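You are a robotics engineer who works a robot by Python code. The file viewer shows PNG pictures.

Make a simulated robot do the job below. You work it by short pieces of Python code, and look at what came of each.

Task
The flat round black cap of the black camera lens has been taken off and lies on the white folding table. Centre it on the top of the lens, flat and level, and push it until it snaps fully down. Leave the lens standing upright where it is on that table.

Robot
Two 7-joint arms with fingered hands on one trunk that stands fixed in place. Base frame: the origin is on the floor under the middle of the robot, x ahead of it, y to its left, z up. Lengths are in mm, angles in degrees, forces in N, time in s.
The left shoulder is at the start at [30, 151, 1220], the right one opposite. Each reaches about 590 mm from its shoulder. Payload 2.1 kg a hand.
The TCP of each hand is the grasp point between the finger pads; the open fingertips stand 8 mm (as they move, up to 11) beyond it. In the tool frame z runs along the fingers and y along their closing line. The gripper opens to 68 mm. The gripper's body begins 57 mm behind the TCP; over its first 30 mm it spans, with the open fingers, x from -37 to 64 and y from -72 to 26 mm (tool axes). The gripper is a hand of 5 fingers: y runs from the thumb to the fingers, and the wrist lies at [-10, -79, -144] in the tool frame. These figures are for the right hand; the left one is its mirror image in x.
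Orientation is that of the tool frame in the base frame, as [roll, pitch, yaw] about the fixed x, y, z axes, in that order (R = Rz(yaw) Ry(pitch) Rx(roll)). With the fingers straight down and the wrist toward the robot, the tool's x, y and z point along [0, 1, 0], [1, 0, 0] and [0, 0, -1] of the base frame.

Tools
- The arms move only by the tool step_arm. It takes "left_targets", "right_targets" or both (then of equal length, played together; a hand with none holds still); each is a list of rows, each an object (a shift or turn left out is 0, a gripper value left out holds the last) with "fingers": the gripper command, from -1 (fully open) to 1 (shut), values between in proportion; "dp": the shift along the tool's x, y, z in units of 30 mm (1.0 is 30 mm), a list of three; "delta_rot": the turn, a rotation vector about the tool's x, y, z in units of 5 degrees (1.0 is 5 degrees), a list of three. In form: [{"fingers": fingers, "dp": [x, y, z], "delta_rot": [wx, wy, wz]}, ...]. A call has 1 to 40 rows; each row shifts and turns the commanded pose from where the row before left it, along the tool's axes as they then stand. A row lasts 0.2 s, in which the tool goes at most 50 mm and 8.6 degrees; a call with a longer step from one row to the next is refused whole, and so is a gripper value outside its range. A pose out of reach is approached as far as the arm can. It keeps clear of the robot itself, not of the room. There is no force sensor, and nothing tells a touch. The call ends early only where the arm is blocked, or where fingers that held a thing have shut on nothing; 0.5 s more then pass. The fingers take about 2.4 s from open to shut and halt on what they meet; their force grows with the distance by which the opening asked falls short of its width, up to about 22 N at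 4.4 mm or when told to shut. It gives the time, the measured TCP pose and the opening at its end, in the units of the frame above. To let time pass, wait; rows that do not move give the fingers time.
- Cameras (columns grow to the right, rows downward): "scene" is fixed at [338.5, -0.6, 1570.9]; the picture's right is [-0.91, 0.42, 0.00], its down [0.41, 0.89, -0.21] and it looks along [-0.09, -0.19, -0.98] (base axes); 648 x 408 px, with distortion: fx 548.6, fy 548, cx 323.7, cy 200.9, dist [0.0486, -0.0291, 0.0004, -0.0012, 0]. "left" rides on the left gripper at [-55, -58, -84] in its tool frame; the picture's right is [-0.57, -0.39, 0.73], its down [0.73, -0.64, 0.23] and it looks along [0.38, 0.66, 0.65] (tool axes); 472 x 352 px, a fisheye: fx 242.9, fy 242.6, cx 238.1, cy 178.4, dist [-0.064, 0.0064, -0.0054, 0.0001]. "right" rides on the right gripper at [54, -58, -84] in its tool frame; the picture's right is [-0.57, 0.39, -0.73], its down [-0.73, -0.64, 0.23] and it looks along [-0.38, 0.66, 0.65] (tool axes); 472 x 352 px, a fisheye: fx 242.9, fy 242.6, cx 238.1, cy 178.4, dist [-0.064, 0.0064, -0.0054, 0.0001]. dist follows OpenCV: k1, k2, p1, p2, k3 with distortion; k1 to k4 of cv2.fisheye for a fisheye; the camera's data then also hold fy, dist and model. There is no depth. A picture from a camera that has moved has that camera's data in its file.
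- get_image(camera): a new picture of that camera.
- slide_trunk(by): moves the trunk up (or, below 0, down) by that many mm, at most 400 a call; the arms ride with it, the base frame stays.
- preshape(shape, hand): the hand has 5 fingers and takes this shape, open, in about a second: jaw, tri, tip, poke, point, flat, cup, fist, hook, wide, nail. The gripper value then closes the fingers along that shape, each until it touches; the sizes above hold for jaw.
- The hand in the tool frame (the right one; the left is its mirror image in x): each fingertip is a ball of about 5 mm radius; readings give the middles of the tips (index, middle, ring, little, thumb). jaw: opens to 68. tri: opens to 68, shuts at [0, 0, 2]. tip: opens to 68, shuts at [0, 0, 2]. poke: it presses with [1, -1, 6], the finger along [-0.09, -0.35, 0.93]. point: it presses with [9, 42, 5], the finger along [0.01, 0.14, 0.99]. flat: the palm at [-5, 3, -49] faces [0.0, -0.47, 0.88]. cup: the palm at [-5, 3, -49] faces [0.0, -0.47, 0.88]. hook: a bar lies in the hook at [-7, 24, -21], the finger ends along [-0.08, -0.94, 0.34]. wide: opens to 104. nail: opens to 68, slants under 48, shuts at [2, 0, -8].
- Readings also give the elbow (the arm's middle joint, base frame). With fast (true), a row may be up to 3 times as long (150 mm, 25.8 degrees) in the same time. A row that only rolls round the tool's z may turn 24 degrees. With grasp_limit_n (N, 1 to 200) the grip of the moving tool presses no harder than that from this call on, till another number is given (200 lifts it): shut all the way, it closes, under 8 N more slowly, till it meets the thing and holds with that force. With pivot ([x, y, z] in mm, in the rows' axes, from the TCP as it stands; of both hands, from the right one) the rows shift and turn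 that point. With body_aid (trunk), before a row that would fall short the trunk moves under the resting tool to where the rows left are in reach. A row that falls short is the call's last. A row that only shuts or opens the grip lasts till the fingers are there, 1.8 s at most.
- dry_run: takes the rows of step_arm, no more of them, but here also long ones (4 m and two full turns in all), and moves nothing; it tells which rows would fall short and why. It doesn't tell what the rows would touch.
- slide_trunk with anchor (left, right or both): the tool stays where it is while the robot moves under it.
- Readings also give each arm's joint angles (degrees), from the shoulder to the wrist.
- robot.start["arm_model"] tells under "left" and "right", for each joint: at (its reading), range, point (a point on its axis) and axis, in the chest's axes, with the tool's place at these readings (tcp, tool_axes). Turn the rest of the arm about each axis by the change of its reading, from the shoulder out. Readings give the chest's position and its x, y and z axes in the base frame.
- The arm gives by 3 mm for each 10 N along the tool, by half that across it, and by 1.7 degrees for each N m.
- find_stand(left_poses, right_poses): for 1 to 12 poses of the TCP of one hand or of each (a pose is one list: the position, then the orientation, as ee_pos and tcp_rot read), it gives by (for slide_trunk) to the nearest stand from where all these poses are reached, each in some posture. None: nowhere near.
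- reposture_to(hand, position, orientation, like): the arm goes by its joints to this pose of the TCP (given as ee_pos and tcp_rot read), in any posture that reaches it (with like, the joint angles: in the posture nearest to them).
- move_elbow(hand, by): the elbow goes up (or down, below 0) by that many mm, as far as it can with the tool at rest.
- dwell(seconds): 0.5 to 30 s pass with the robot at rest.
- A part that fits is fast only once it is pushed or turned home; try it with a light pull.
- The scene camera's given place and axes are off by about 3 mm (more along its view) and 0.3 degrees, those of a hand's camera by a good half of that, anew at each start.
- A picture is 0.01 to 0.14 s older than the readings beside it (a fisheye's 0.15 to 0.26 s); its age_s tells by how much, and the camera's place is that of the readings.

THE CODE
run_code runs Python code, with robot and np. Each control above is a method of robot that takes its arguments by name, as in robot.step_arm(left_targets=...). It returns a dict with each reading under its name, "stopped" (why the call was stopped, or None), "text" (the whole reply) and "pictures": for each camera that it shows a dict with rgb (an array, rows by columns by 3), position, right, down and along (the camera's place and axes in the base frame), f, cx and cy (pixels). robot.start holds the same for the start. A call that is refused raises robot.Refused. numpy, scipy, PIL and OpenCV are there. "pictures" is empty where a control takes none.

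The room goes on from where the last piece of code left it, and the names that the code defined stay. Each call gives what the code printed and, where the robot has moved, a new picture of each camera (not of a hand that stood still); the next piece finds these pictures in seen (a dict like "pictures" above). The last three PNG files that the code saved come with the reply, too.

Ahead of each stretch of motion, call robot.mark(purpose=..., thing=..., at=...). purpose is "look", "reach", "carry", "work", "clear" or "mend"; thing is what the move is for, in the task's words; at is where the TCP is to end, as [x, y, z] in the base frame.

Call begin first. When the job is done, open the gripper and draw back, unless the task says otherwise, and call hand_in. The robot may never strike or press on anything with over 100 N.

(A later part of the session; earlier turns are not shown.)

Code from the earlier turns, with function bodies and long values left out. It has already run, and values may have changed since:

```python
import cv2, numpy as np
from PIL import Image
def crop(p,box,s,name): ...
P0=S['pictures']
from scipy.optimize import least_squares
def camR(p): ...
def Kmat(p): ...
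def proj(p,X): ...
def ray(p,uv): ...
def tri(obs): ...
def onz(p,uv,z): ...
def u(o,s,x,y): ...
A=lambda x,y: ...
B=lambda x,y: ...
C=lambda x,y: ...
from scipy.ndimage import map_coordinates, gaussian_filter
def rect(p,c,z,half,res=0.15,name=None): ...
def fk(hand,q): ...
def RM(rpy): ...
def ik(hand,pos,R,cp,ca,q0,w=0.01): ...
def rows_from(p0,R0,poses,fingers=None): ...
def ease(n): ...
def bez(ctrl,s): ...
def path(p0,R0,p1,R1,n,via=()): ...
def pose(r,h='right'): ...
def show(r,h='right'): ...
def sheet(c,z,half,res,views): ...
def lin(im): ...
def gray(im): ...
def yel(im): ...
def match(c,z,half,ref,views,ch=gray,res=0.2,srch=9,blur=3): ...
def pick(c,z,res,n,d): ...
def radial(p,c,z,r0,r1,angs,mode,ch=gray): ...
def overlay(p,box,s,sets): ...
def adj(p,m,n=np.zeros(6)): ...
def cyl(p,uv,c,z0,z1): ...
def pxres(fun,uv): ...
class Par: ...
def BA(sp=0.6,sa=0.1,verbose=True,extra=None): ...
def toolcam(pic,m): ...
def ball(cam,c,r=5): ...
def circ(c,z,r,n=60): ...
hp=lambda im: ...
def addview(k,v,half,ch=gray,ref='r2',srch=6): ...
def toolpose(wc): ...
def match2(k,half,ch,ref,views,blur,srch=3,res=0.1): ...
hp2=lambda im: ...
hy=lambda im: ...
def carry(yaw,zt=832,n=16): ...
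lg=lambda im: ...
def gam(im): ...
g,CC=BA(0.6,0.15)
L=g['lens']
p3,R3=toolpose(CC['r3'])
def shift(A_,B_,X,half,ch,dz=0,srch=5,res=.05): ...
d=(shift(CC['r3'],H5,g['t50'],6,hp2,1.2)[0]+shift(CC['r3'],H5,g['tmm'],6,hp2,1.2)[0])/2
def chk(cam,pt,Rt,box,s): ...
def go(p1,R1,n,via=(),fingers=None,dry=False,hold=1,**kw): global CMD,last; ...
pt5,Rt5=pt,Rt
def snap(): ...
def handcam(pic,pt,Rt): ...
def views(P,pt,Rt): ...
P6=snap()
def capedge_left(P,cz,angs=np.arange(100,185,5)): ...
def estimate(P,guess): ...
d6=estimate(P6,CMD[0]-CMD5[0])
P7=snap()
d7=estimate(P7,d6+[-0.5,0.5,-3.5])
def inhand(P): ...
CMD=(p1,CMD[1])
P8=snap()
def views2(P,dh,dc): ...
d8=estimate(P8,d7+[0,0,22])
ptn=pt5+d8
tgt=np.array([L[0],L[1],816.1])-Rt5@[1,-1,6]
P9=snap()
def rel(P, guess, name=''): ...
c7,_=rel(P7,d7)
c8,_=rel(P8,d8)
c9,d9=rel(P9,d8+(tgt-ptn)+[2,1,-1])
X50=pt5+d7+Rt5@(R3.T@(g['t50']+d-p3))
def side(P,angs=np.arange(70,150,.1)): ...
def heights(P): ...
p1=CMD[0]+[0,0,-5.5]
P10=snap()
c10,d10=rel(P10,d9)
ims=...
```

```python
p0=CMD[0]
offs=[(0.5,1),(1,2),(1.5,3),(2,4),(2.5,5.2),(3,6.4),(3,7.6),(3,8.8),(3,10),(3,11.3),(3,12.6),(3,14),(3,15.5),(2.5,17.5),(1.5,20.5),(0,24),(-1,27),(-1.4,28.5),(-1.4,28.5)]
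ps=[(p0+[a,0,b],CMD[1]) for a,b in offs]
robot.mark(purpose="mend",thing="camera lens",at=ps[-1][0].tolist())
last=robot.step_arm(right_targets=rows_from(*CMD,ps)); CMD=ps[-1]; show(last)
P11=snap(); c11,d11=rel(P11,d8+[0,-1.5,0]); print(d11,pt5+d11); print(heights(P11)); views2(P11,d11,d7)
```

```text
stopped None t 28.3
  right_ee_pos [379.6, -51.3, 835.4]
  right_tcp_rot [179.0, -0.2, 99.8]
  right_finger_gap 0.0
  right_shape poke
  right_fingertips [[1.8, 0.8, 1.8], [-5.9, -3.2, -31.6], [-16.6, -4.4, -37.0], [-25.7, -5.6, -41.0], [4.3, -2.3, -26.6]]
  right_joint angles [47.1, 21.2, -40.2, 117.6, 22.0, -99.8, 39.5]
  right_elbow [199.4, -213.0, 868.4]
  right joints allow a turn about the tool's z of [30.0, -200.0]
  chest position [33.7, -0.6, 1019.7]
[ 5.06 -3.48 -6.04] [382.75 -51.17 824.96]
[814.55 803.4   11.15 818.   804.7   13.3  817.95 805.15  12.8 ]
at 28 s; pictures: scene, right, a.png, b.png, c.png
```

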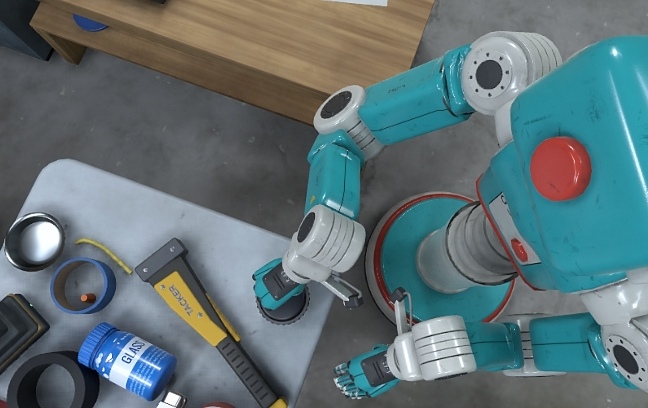

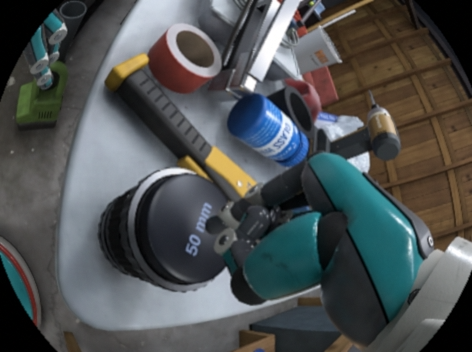

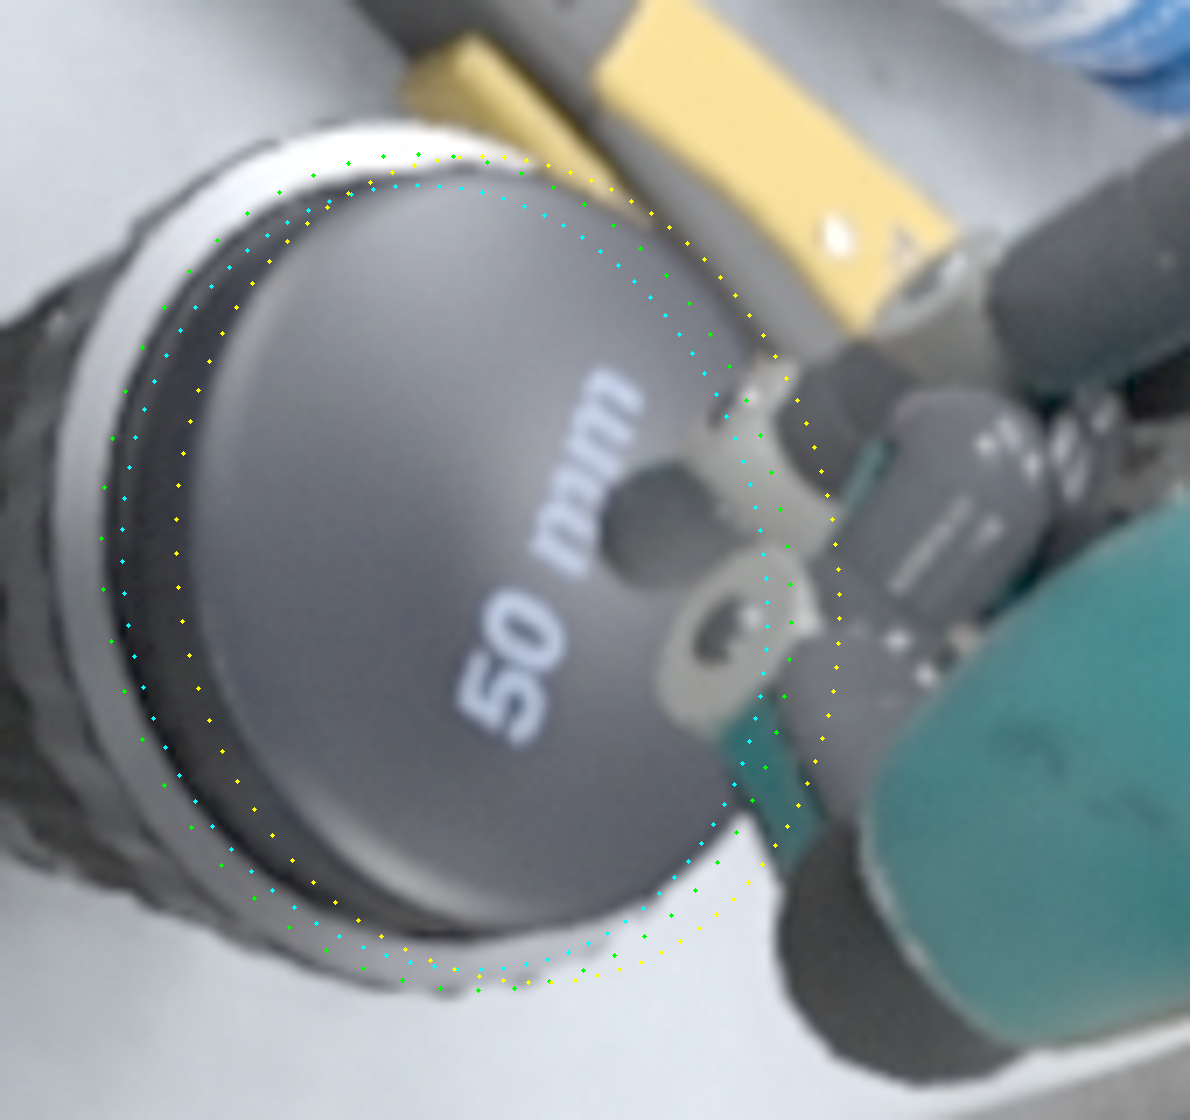

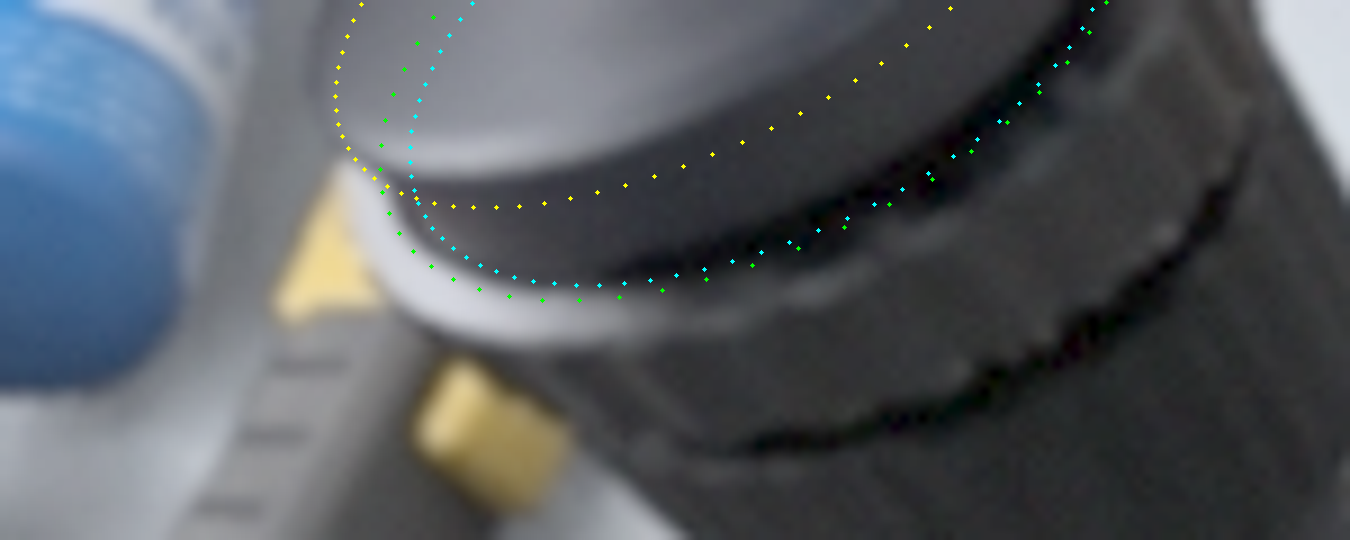

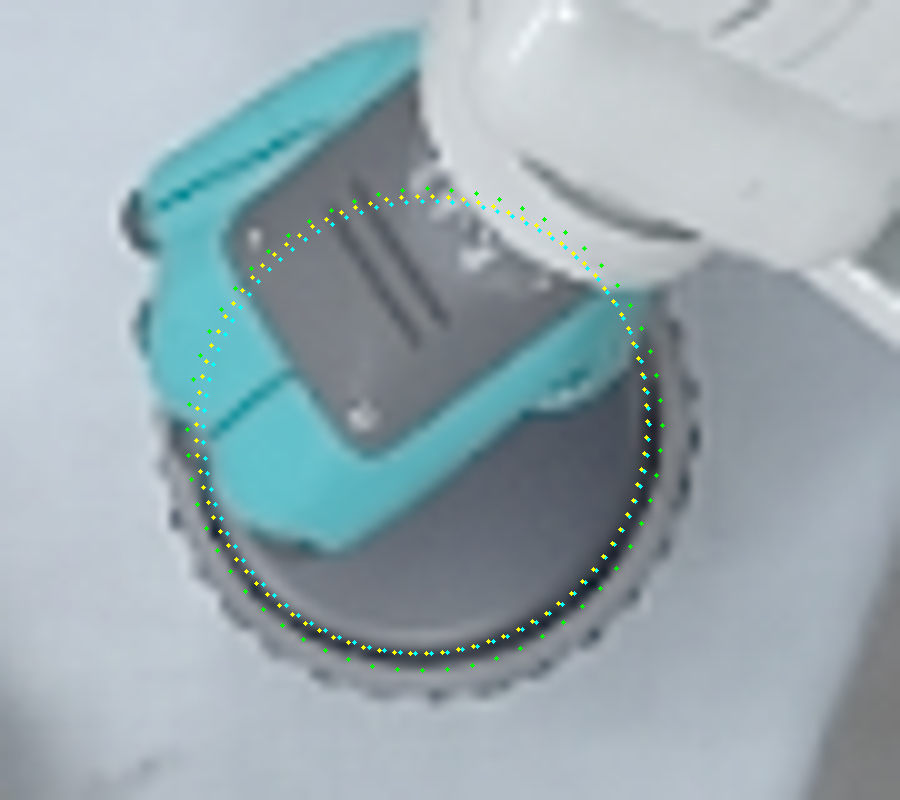

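```python
def rimfit(P,guess,angs=np.arange(60,215,3)):
    x=np.array(guess,float)
    for it in range(3):
        cam=handcam(P['right'],pt5+x,Rt5)
        e=radial(cam,L,L[2],30.3,35.5,angs,'up')
        s=least_squares(lambda d:np.r_[(cyl(handcam(P['right'],pt5+d,Rt5),e,L[:2],L[2],L[2])-L[3]+.14)/.15,(d[2]-guess[2])/.5],x,loss='cauchy'); x=s.x
    return handcam(P['right'],pt5+x,Rt5),x,e,s
c11,d11,e,s=rimfit(P11,d8+[0.5,-1,0]);print(d11,np.round(s.fun*.15,1))
c8,d8b,e,s=rimfit(P8,d8,np.arange(40,180,3));print(d8b)
Xt=pt5+d7+Rt5@(R3.T@(g['text']+d-p3))
for dz in (0,1,2,3): print(dz,[shift(c8,c11,pt5+d7+Rt5@(R3.T@(g[k]+d-p3)),5,hp2,dz)[0][:2] for k in ('t50','tmm')])
Image.fromarray(gam(np.hstack([rect(cc,L[:2],L[2],48,0.12) for cc in (c8,c11)]))).save('a.png')
Image.fromarray(gam(np.hstack([rect(adj(P['scene'],g['scene']),L[:2],L[2],45,0.2) for P in (P0,P8,P9,P11)]))).save('b.png')
ims=[np.array(Image.fromarray(gam(P['left']['rgb'])).crop((260,0,385,55)).resize((875,385),Image.BICUBIC)) for P in (P6,P8,P9,P11)]
Image.fromarray(np.vstack([np.hstack(ims[:2]),np.hstack(ims[2:])])).save('c.png')
```

```text
[ 0.89 -2.5   3.16] [ 0.   0.   0.1 -0.2 -0.  -0.1  0.1  0.   0.  -0.  -0.  -0.  -0.1 -0.1 -0.  -0.1  0.  -0.  -0.  -0.   0.1  0.   0.  -0.   0.  -0.  -0.  -0.   0.1  0.  -0.1
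  0.1 -0.  -0.1  0.   0.  -0.1 -0.1  0.   0.  -0.  -0.1 -0.1 -0.1 -0.  -0.1 -0.   0.  -0.   0.   0.1  0.  -0.5]
[ 0.5  -1.47  4.73]
0 [array([ 2.5, -1. ]), array([ 2.9, -0.8])]
1 [array([ 1.9, -0.5]), array([ 2.1, -0.4])]
2 [array([ 1.3 , -0.05]), array([ 1.35, -0.05])]
3 [array([0.7, 0.4]), array([0.6 , 0.35])]
at 28 s; pictures: a.png, b.png, c.png
```

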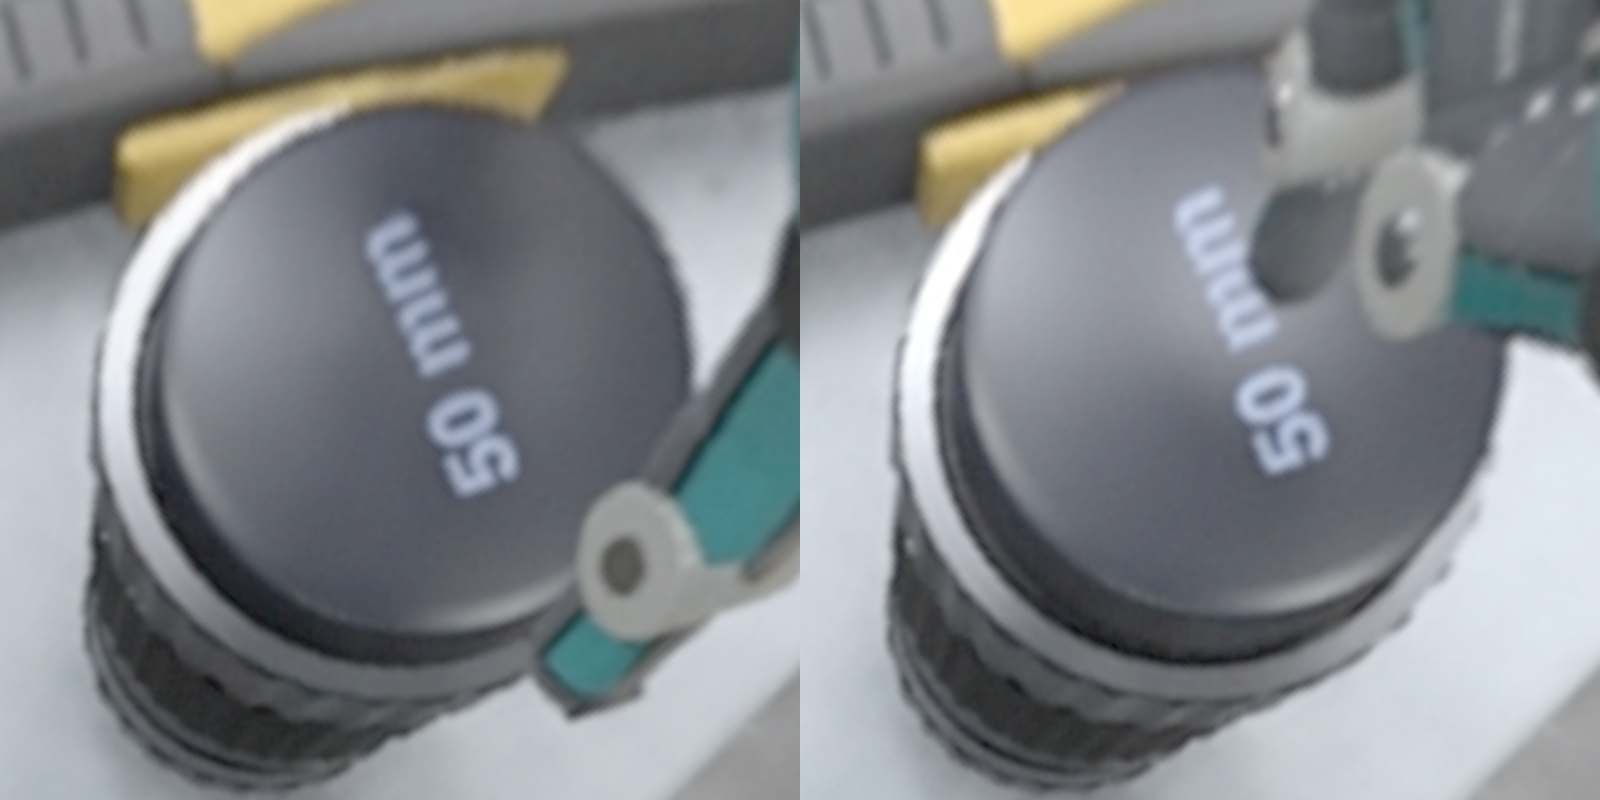

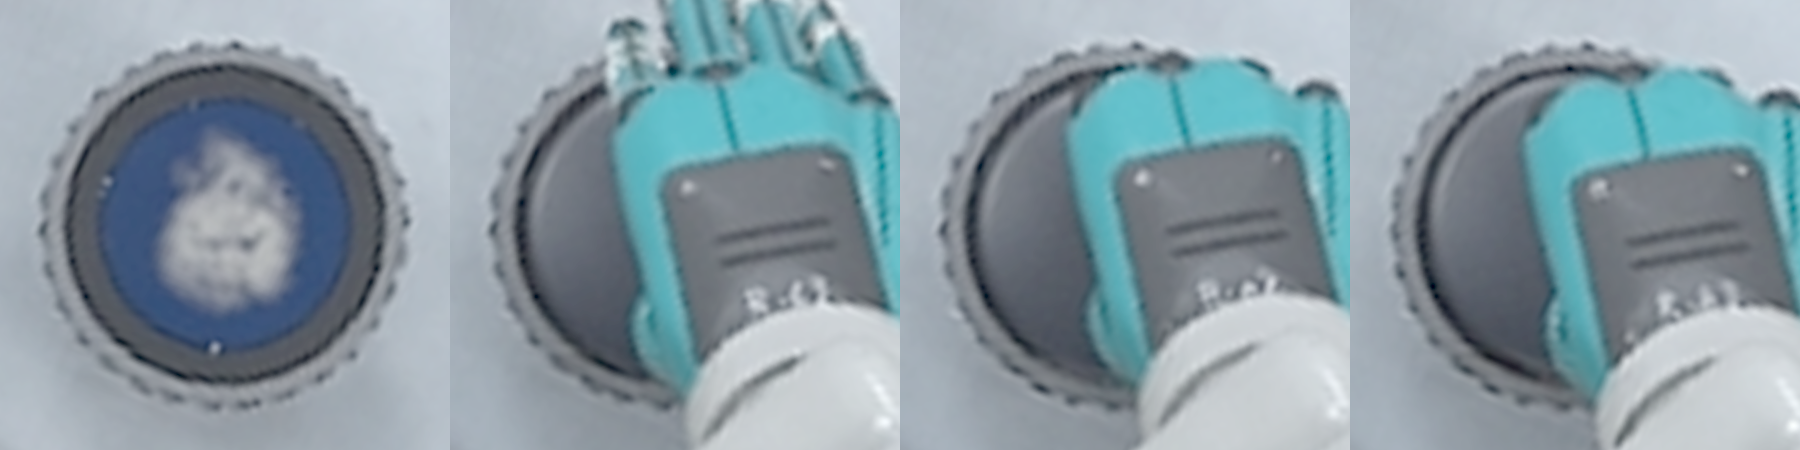

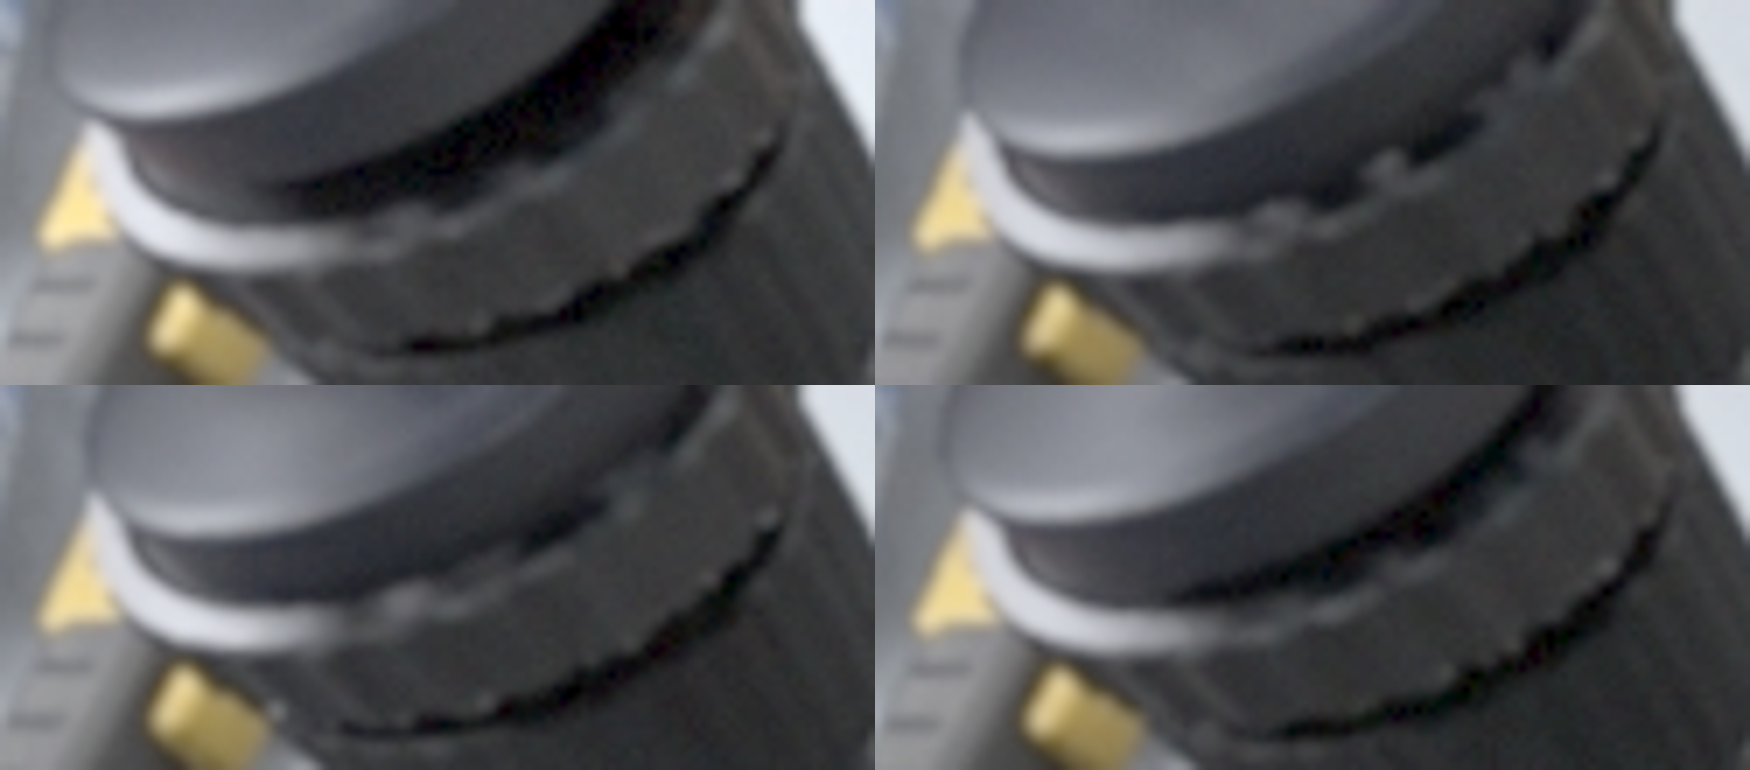

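```python
p1=np.array([CMD[0][0]-0.2,CMD[0][1]-1.3,818.0])
robot.mark(purpose="work",thing="lens cap",at=p1.tolist())
go(p1,CMD[1],7,via=[p1+[0,0,10],p1+[0,0,5]],hold=2)
def capstate(P,guess):
    cc,dd,e,s=rimfit(P,guess)
    sh=shift(c8,cc,pt5+d7+Rt5@(R3.T@(g['t50']+d-p3)),5,hp2,0)
    print('hand',pt5+dd,'rim rms',np.round(np.median(abs(s.fun))*.15,2),'text shift vs P8',sh)
    return cc,dd
def strip(Ps,cams):
    ims=[np.array(Image.fromarray(gam(P['left']['rgb'])).crop((260,0,385,55)).resize((875,385),Image.BICUBIC)) for P in Ps]
    Image.fromarray(np.vstack([np.hstack(ims[:2]),np.hstack(ims[2:])])).save('b.png')
    Image.fromarray(gam(np.hstack([rect(cc,L[:2],L[2],48,0.16) for cc in cams]))).save('a.png')
P12=snap(); c12,d12=capstate(P12,np.array(last['right_ee_pos'])-pt5-[0.5,0,0.7]); strip((P8,P9,P11,P12),(c8,c11,c12))
```

```text
cmd [378.5  -52.85 818.  ] [178.8   0.  100. ]
stopped None t 30.3
  right_ee_pos [380.0, -50.6, 823.7]
  right_tcp_rot [178.4, -0.3, 99.8]
  right_finger_gap 0.0
  right_shape poke
  right_fingertips [[2.0, -1.7, 1.1], [-5.9, -3.2, -31.6], [-16.6, -4.4, -37.0], [-25.7, -5.6, -41.0], [4.3, -2.3, -26.6]]
  right_joint angles [45.3, 21.8, -40.7, 116.2, 20.7, -96.2, 39.1]
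  right_elbow [191.1, -217.8, 866.0]
  right joints allow a turn about the tool's z of [30.0, -160.0]
  chest position [32.0, -0.0, 1021.3]
hand [379.76 -50.54 824.3 ] rim rms 0.04 text shift vs P8 (array([ 2.7, -1.1,  0. ]), 0.9609194397926331)
at 30 s; pictures: scene, right, b.png, a.png
```

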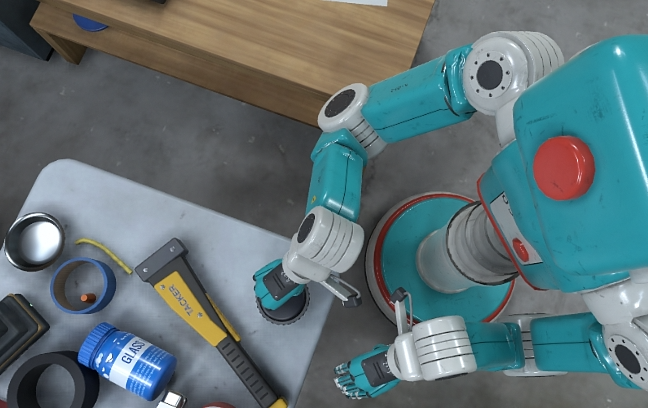

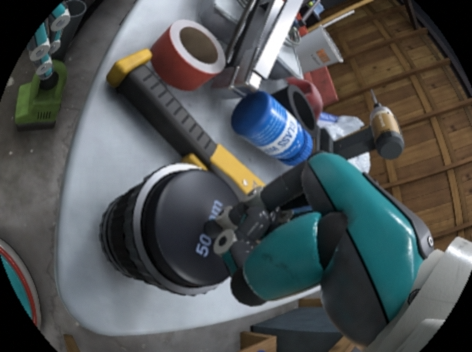

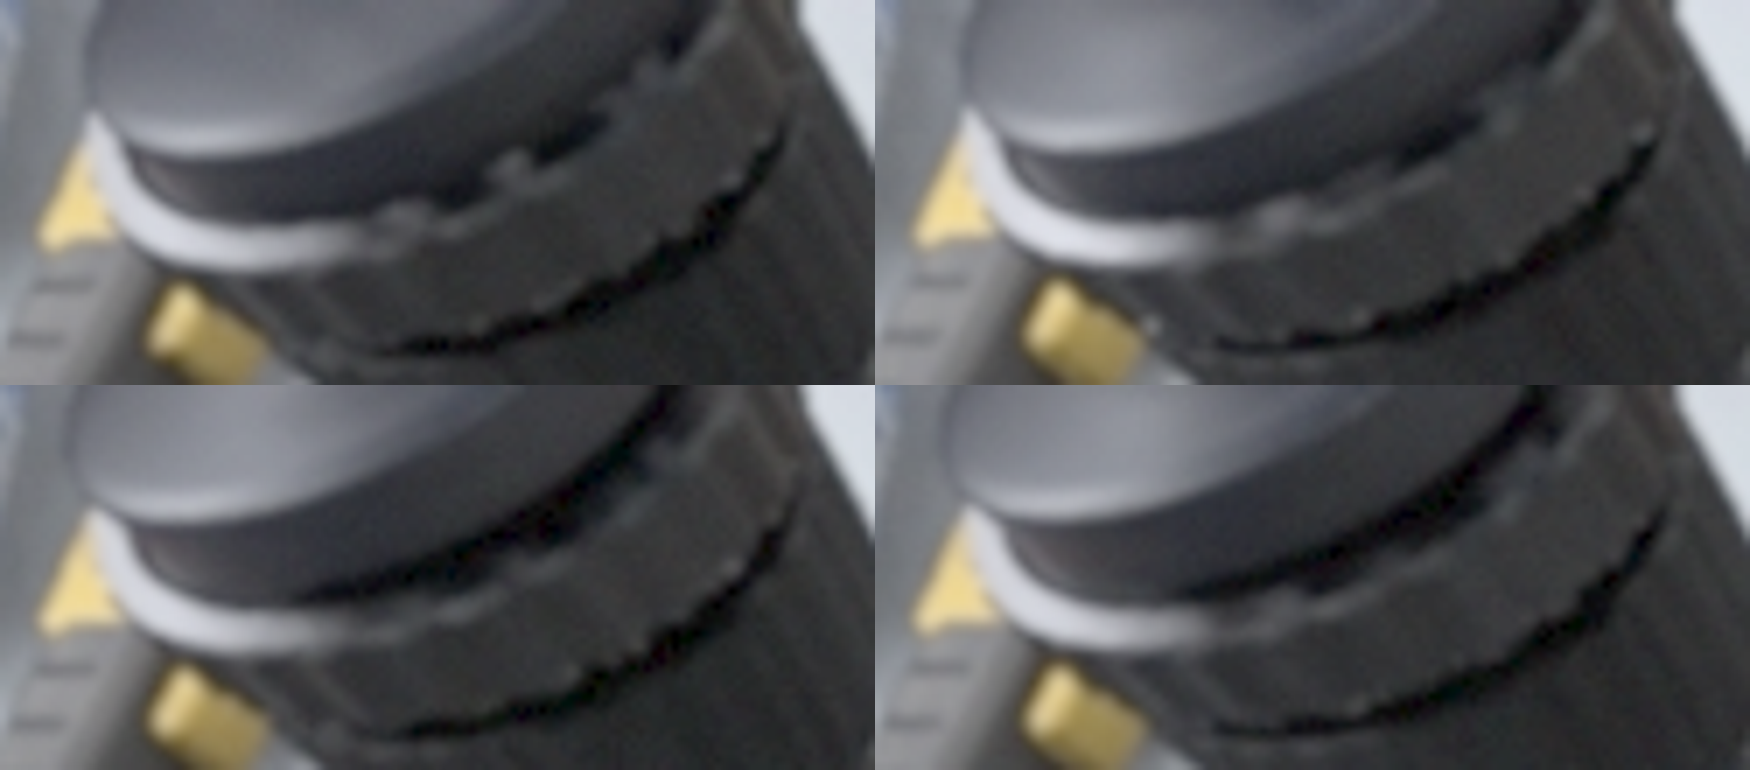

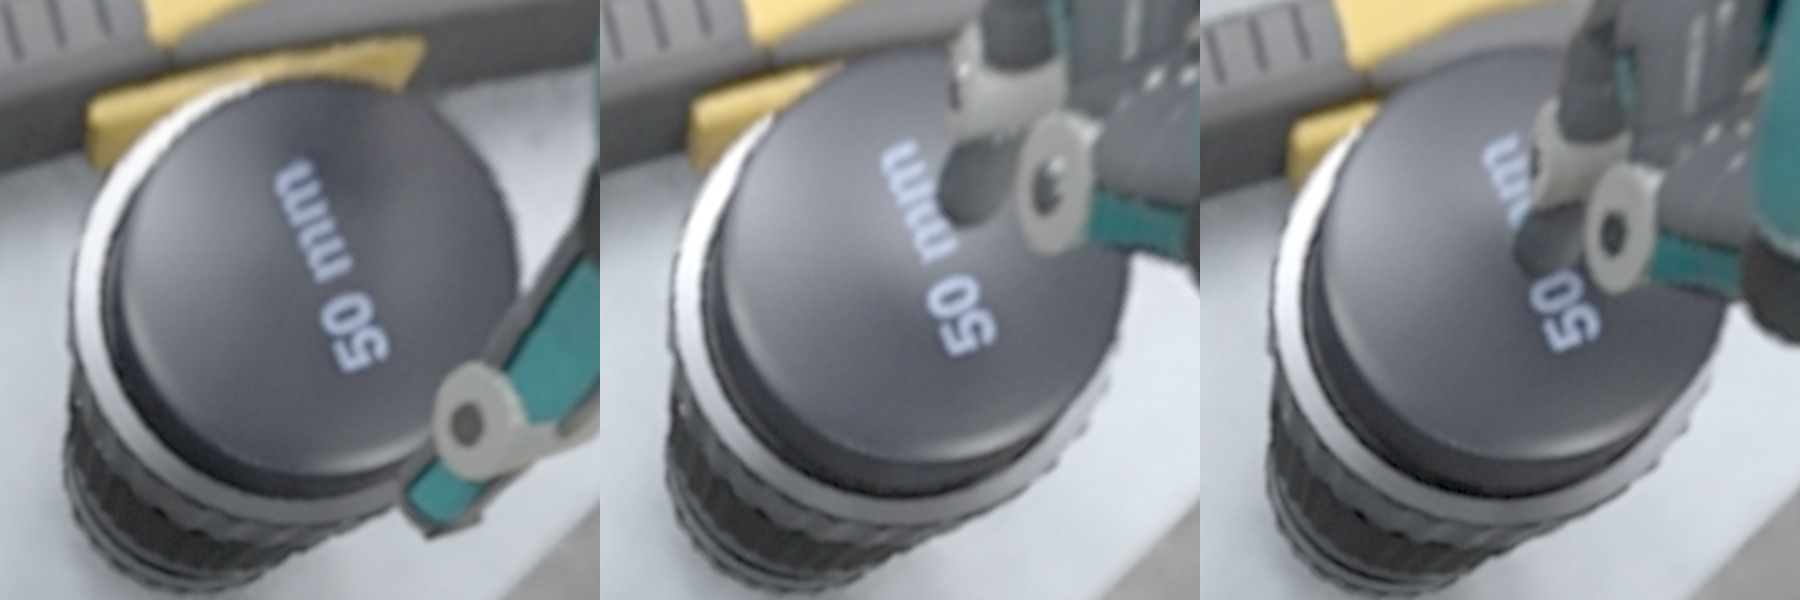

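```python
p1=np.array([378.4,-50.1,838.0])
robot.mark(purpose="mend",thing="lens cap",at=p1.tolist())
go(p1,CMD[1],5,via=[CMD[0]+[0,0,10],CMD[0]+[0,0,18]],hold=0)
last=robot.preshape(shape="jaw",hand="right"); show(last)
P13=snap(); c13,d13=capstate(P13,d8+[0,0,1.5]); strip((P8,P11,P12,P13),(c8,c11,c13))
print(estimate(P13,d13))
```

```text
cmd [378.4 -50.1 838. ] [178.8   0.  100. ]
stopped None t 31.8
  right_ee_pos [379.5, -48.3, 836.8]
  right_tcp_rot [179.0, -0.2, 99.8]
  right_finger_gap 0.0
  right_shape poke
  right_fingertips [[1.3, -1.4, 1.9], [-5.9, -3.2, -31.6], [-16.6, -4.4, -37.0], [-25.7, -5.6, -41.0], [4.3, -2.3, -26.6]]
  right_joint angles [47.6, 20.5, -40.1, 117.2, 22.0, -100.3, 39.4]
  right_elbow [201.9, -213.9, 872.3]
  right joints allow a turn about the tool's z of [30.0, -190.0]
  chest position [33.5, -0.2, 1021.8]
stopped None t 32.7
  right_ee_pos [379.5, -48.2, 836.7]
  right_tcp_rot [179.0, -0.2, 99.8]
  right_finger_gap 62.7
  right_shape jaw
  right_fingertips [[3.4, 36.0, 1.8], [-6.9, 33.7, 3.3], [-18.3, 34.6, 0.5], [-29.1, 30.2, -7.4], [0.0, -35.7, 2.4]]
  right_joint angles [47.6, 20.5, -40.1, 117.2, 21.9, -100.3, 39.4]
  right_elbow [201.9, -213.9, 872.3]
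  chest position [33.5, -0.1, 1021.8]
hand [378.83 -48.37 837.8 ] rim rms 0.04 text shift vs P8 (array([ 2.45, -0.9 ,  0.  ]), 0.8300424814224243)
scene shift of hand [ 0.5 -0.9  6.8] 0.9898107647895813
left cam drift (array([-0.3, -0.3,  0. ]), 0.9975309371948242)
moved [ 0.91 -0.63  7.33] cap-lens [ 0.22  1.03 23.79] | rim only [ 1.05 -0.66  7.03] [ 0.36  1.   23.48] 4.531771908644968 3.3419208125166104
[ 0.91 -0.63  7.33]
at 33 s; pictures: scene, right, b.png, a.png
```

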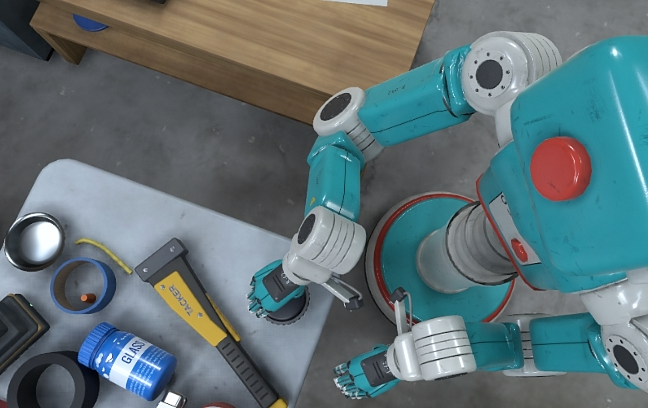

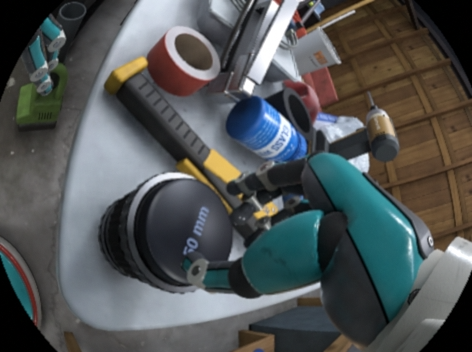

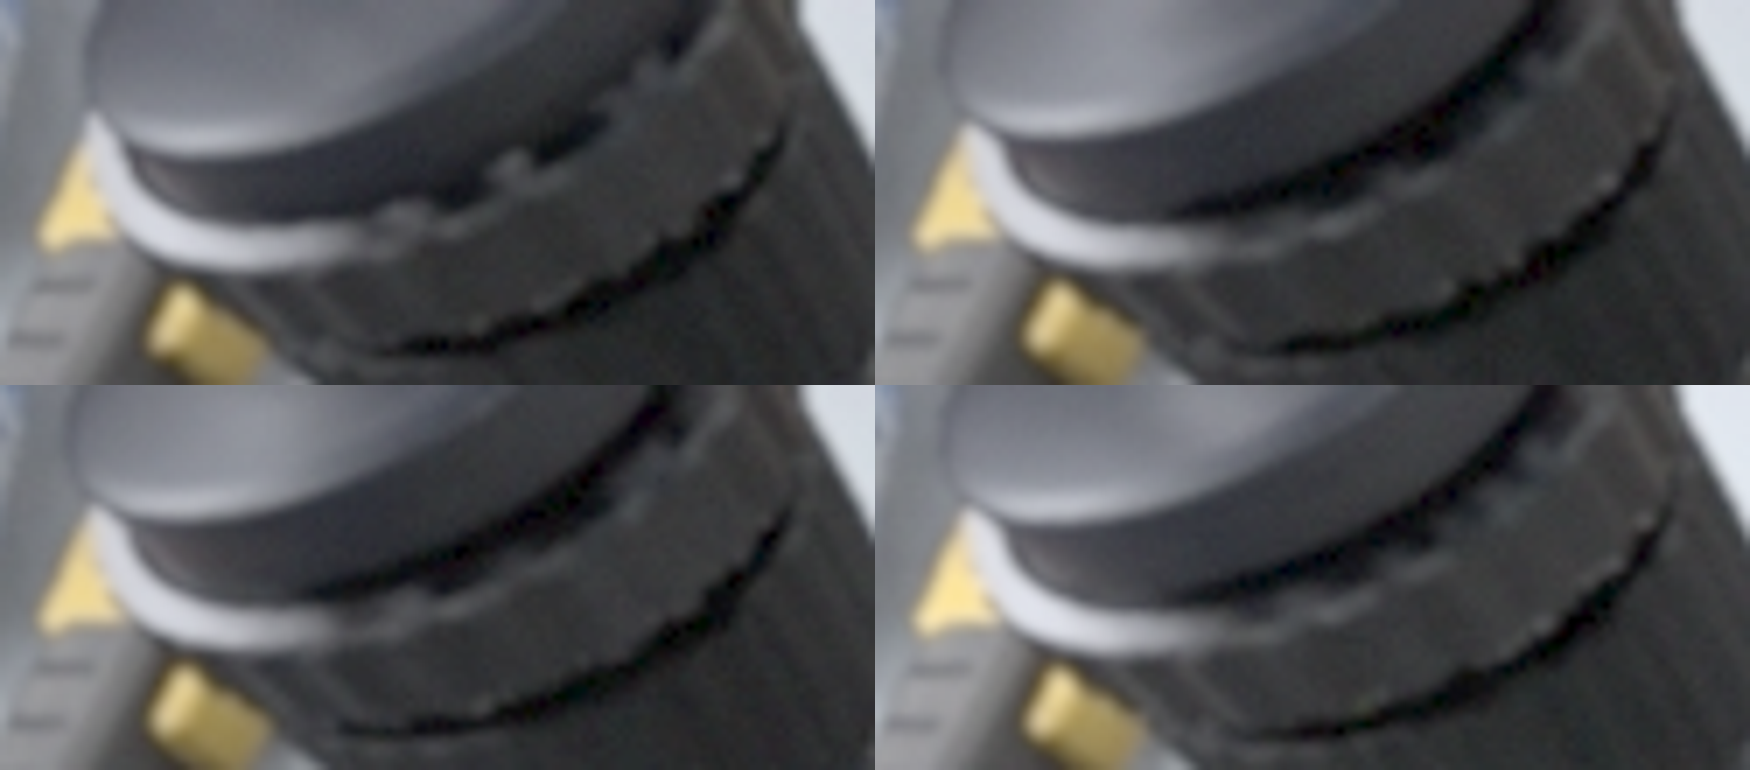

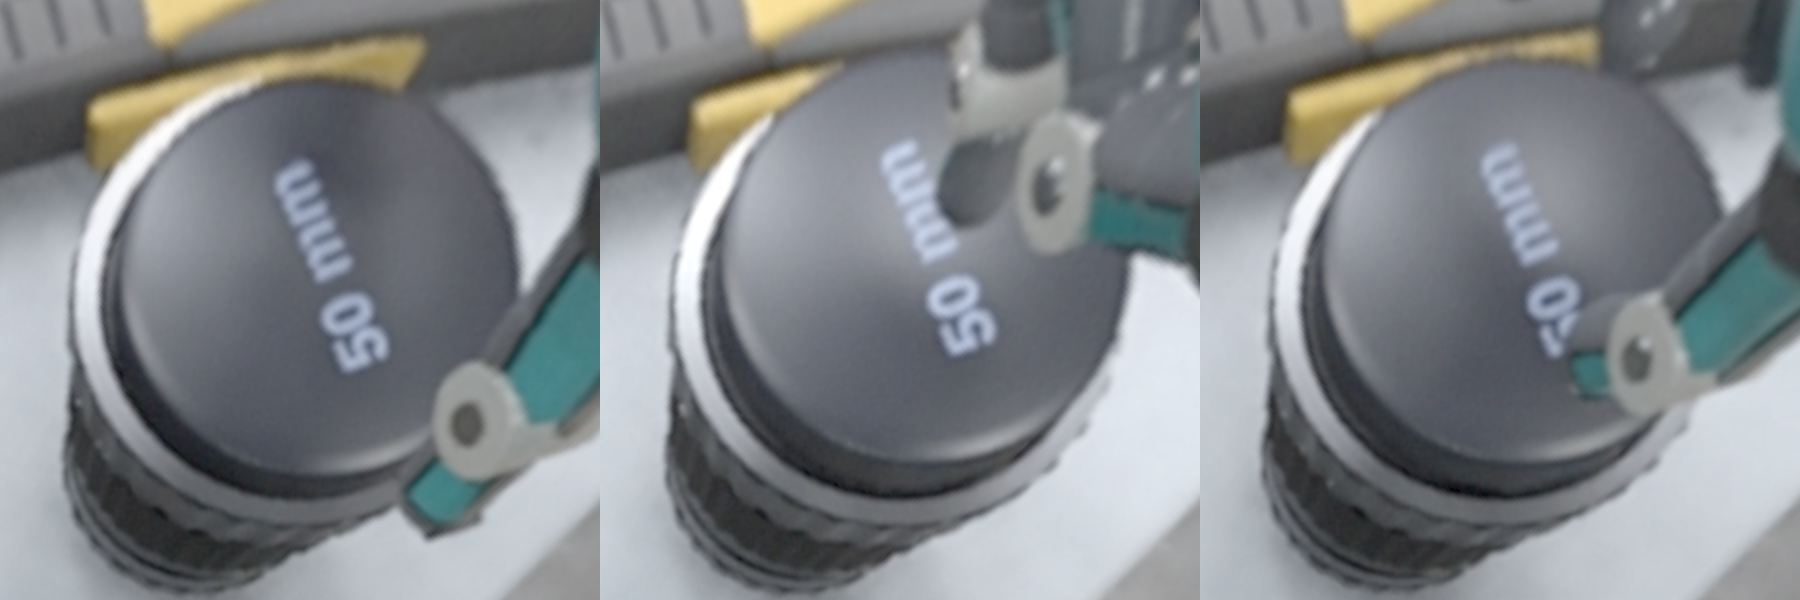

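```python
last=robot.dwell(seconds=0.5); print(last['right_finger_gap'],last['right_fingertips'])
ft=np.array(last['right_fingertips'])
if ft[0,1]-ft[4,1]>75:
    p1=np.array([378.1,-50.7,818.0])
    robot.mark(purpose="mend",thing="lens cap",at=p1.tolist())
    go(p1,CMD[1],5,via=[p1+[0,0,10]],fingers=-1)
    P14=snap(); d14=estimate(P14,d6); views(P14,pt5+d14,Rt5); inhand(P14)
```

```text
65.6 [[4.2, 37.6, 1.3], [-7.1, 38.5, 3.6], [-17.8, 38.7, 0.2], [-28.8, 37.5, -12.5], [0.0, -38.9, 1.2]]
cmd [378.1 -50.7 818. ] [178.8   0.  100. ]
stopped None t 34.4
  right_ee_pos [380.0, -50.2, 816.6]
  right_tcp_rot [179.0, -0.2, 99.8]
  right_finger_gap 65.6
  right_shape jaw
  right_fingertips [[4.2, 37.6, 1.3], [-7.1, 38.5, 3.6], [-17.8, 38.7, 0.2], [-28.8, 37.5, -12.5], [0.0, -38.9, 1.2]]
  right_joint angles [44.4, 21.6, -41.2, 116.1, 19.9, -96.0, 39.3]
  right_elbow [190.1, -216.8, 862.1]
  right joints allow a turn about the tool's z of [30.0, -160.0]
  chest position [33.5, -0.1, 1021.8]
scene shift of hand [  0.4  -2.  -12.9] 0.9891963005065918
left cam drift (array([-0.1, -0.2,  0. ]), 0.997926652431488)
moved [  0.85  -2.   -10.62] cap-lens [ 0.17 -0.34  5.84] | rim only [  1.02  -2.03 -10.92] [ 0.33 -0.37  5.53] 3.5070949251273253 2.474710916032876
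in-hand shift [(array([1.55, 3.95, 0.  ]), 0.9403053522109985), (array([0.7 , 4.35, 0.  ]), 0.9207534790039062)]
at 34 s; pictures: scene, right, a.png, b.png, c.png
```

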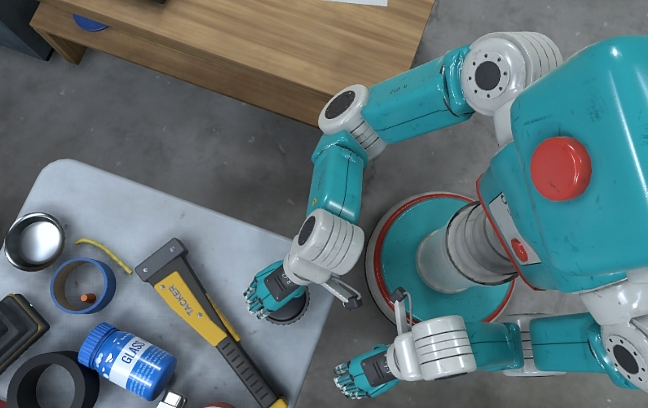

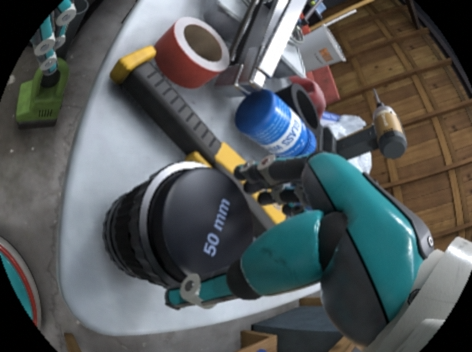

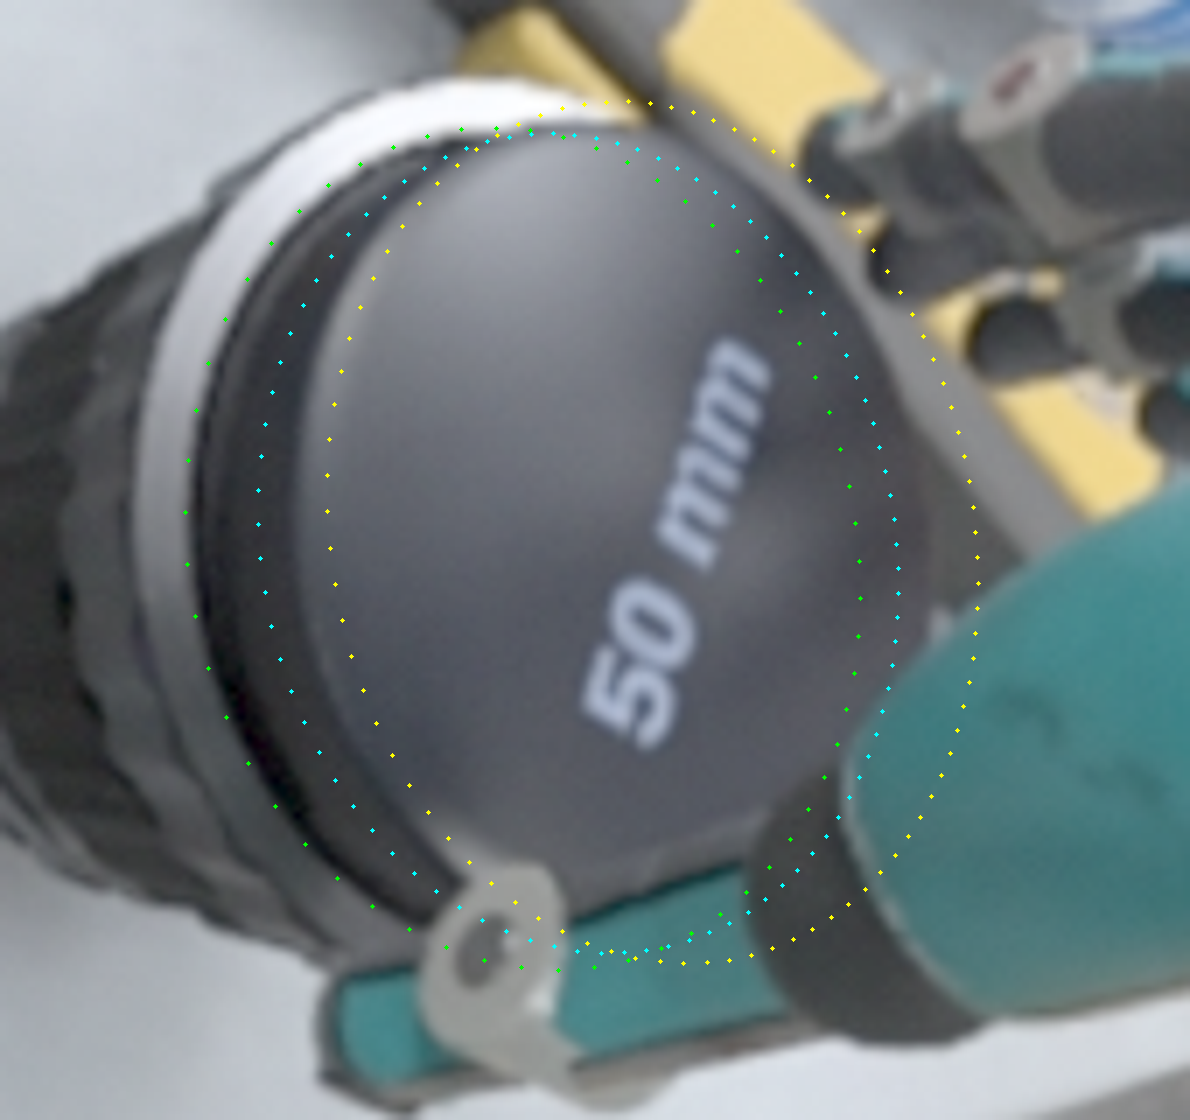

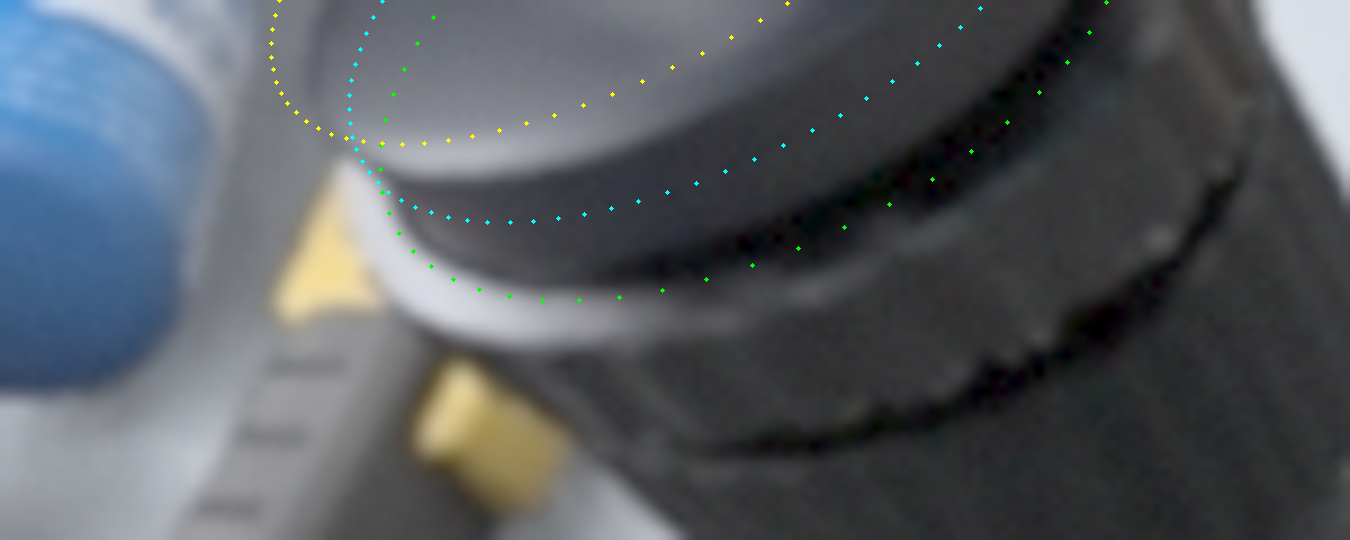

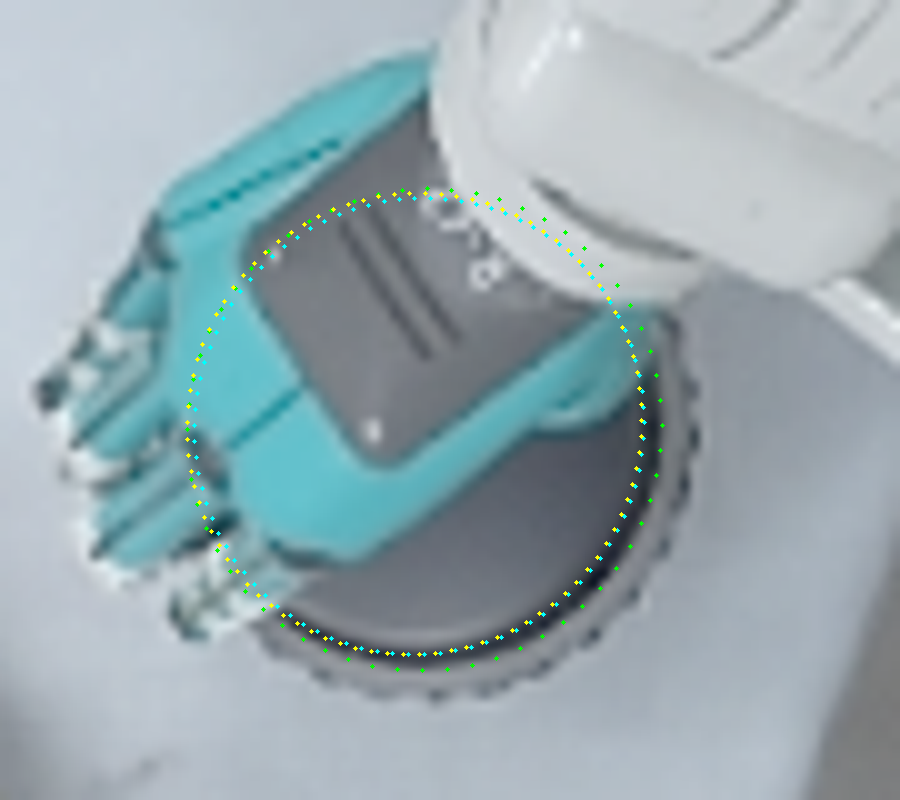

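```python
last=robot.dwell(seconds=0.5); show(last)
P14=snap(); d14=estimate(P14,d6); inhand(P14); print(pt5+d14)
```

```text
stopped None t 34.9
  right_ee_pos [380.0, -50.1, 816.7]
  right_tcp_rot [179.0, -0.2, 99.8]
  right_finger_gap 65.6
  right_shape jaw
  right_fingertips [[4.2, 37.6, 1.3], [-7.1, 38.5, 3.6], [-17.8, 38.7, 0.2], [-28.8, 37.5, -12.5], [0.0, -38.9, 1.2]]
  right_joint angles [44.5, 21.6, -41.2, 116.1, 19.9, -96.0, 39.3]
  right_elbow [190.1, -216.8, 862.1]
  chest position [33.5, -0.1, 1021.8]
scene shift of hand [  0.4  -2.1 -12.9] 0.9899025559425354
left cam drift (array([-0. , -0.3,  0. ]), 0.9979555606842041)
moved [  0.95  -1.87 -12.92] cap-lens [ 0.27 -0.21  3.53] | rim only [  1.11  -1.9  -13.21] [ 0.43 -0.24  3.25] 3.2776152939293146 1.7127303020329339
in-hand shift [(array([0.8 , 2.15, 0.  ]), 0.97468101978302), (array([0.3, 2.2, 0. ]), 0.9639724493026733)]
[378.64 -49.56 818.08]
at 35 s; pictures: scene
```

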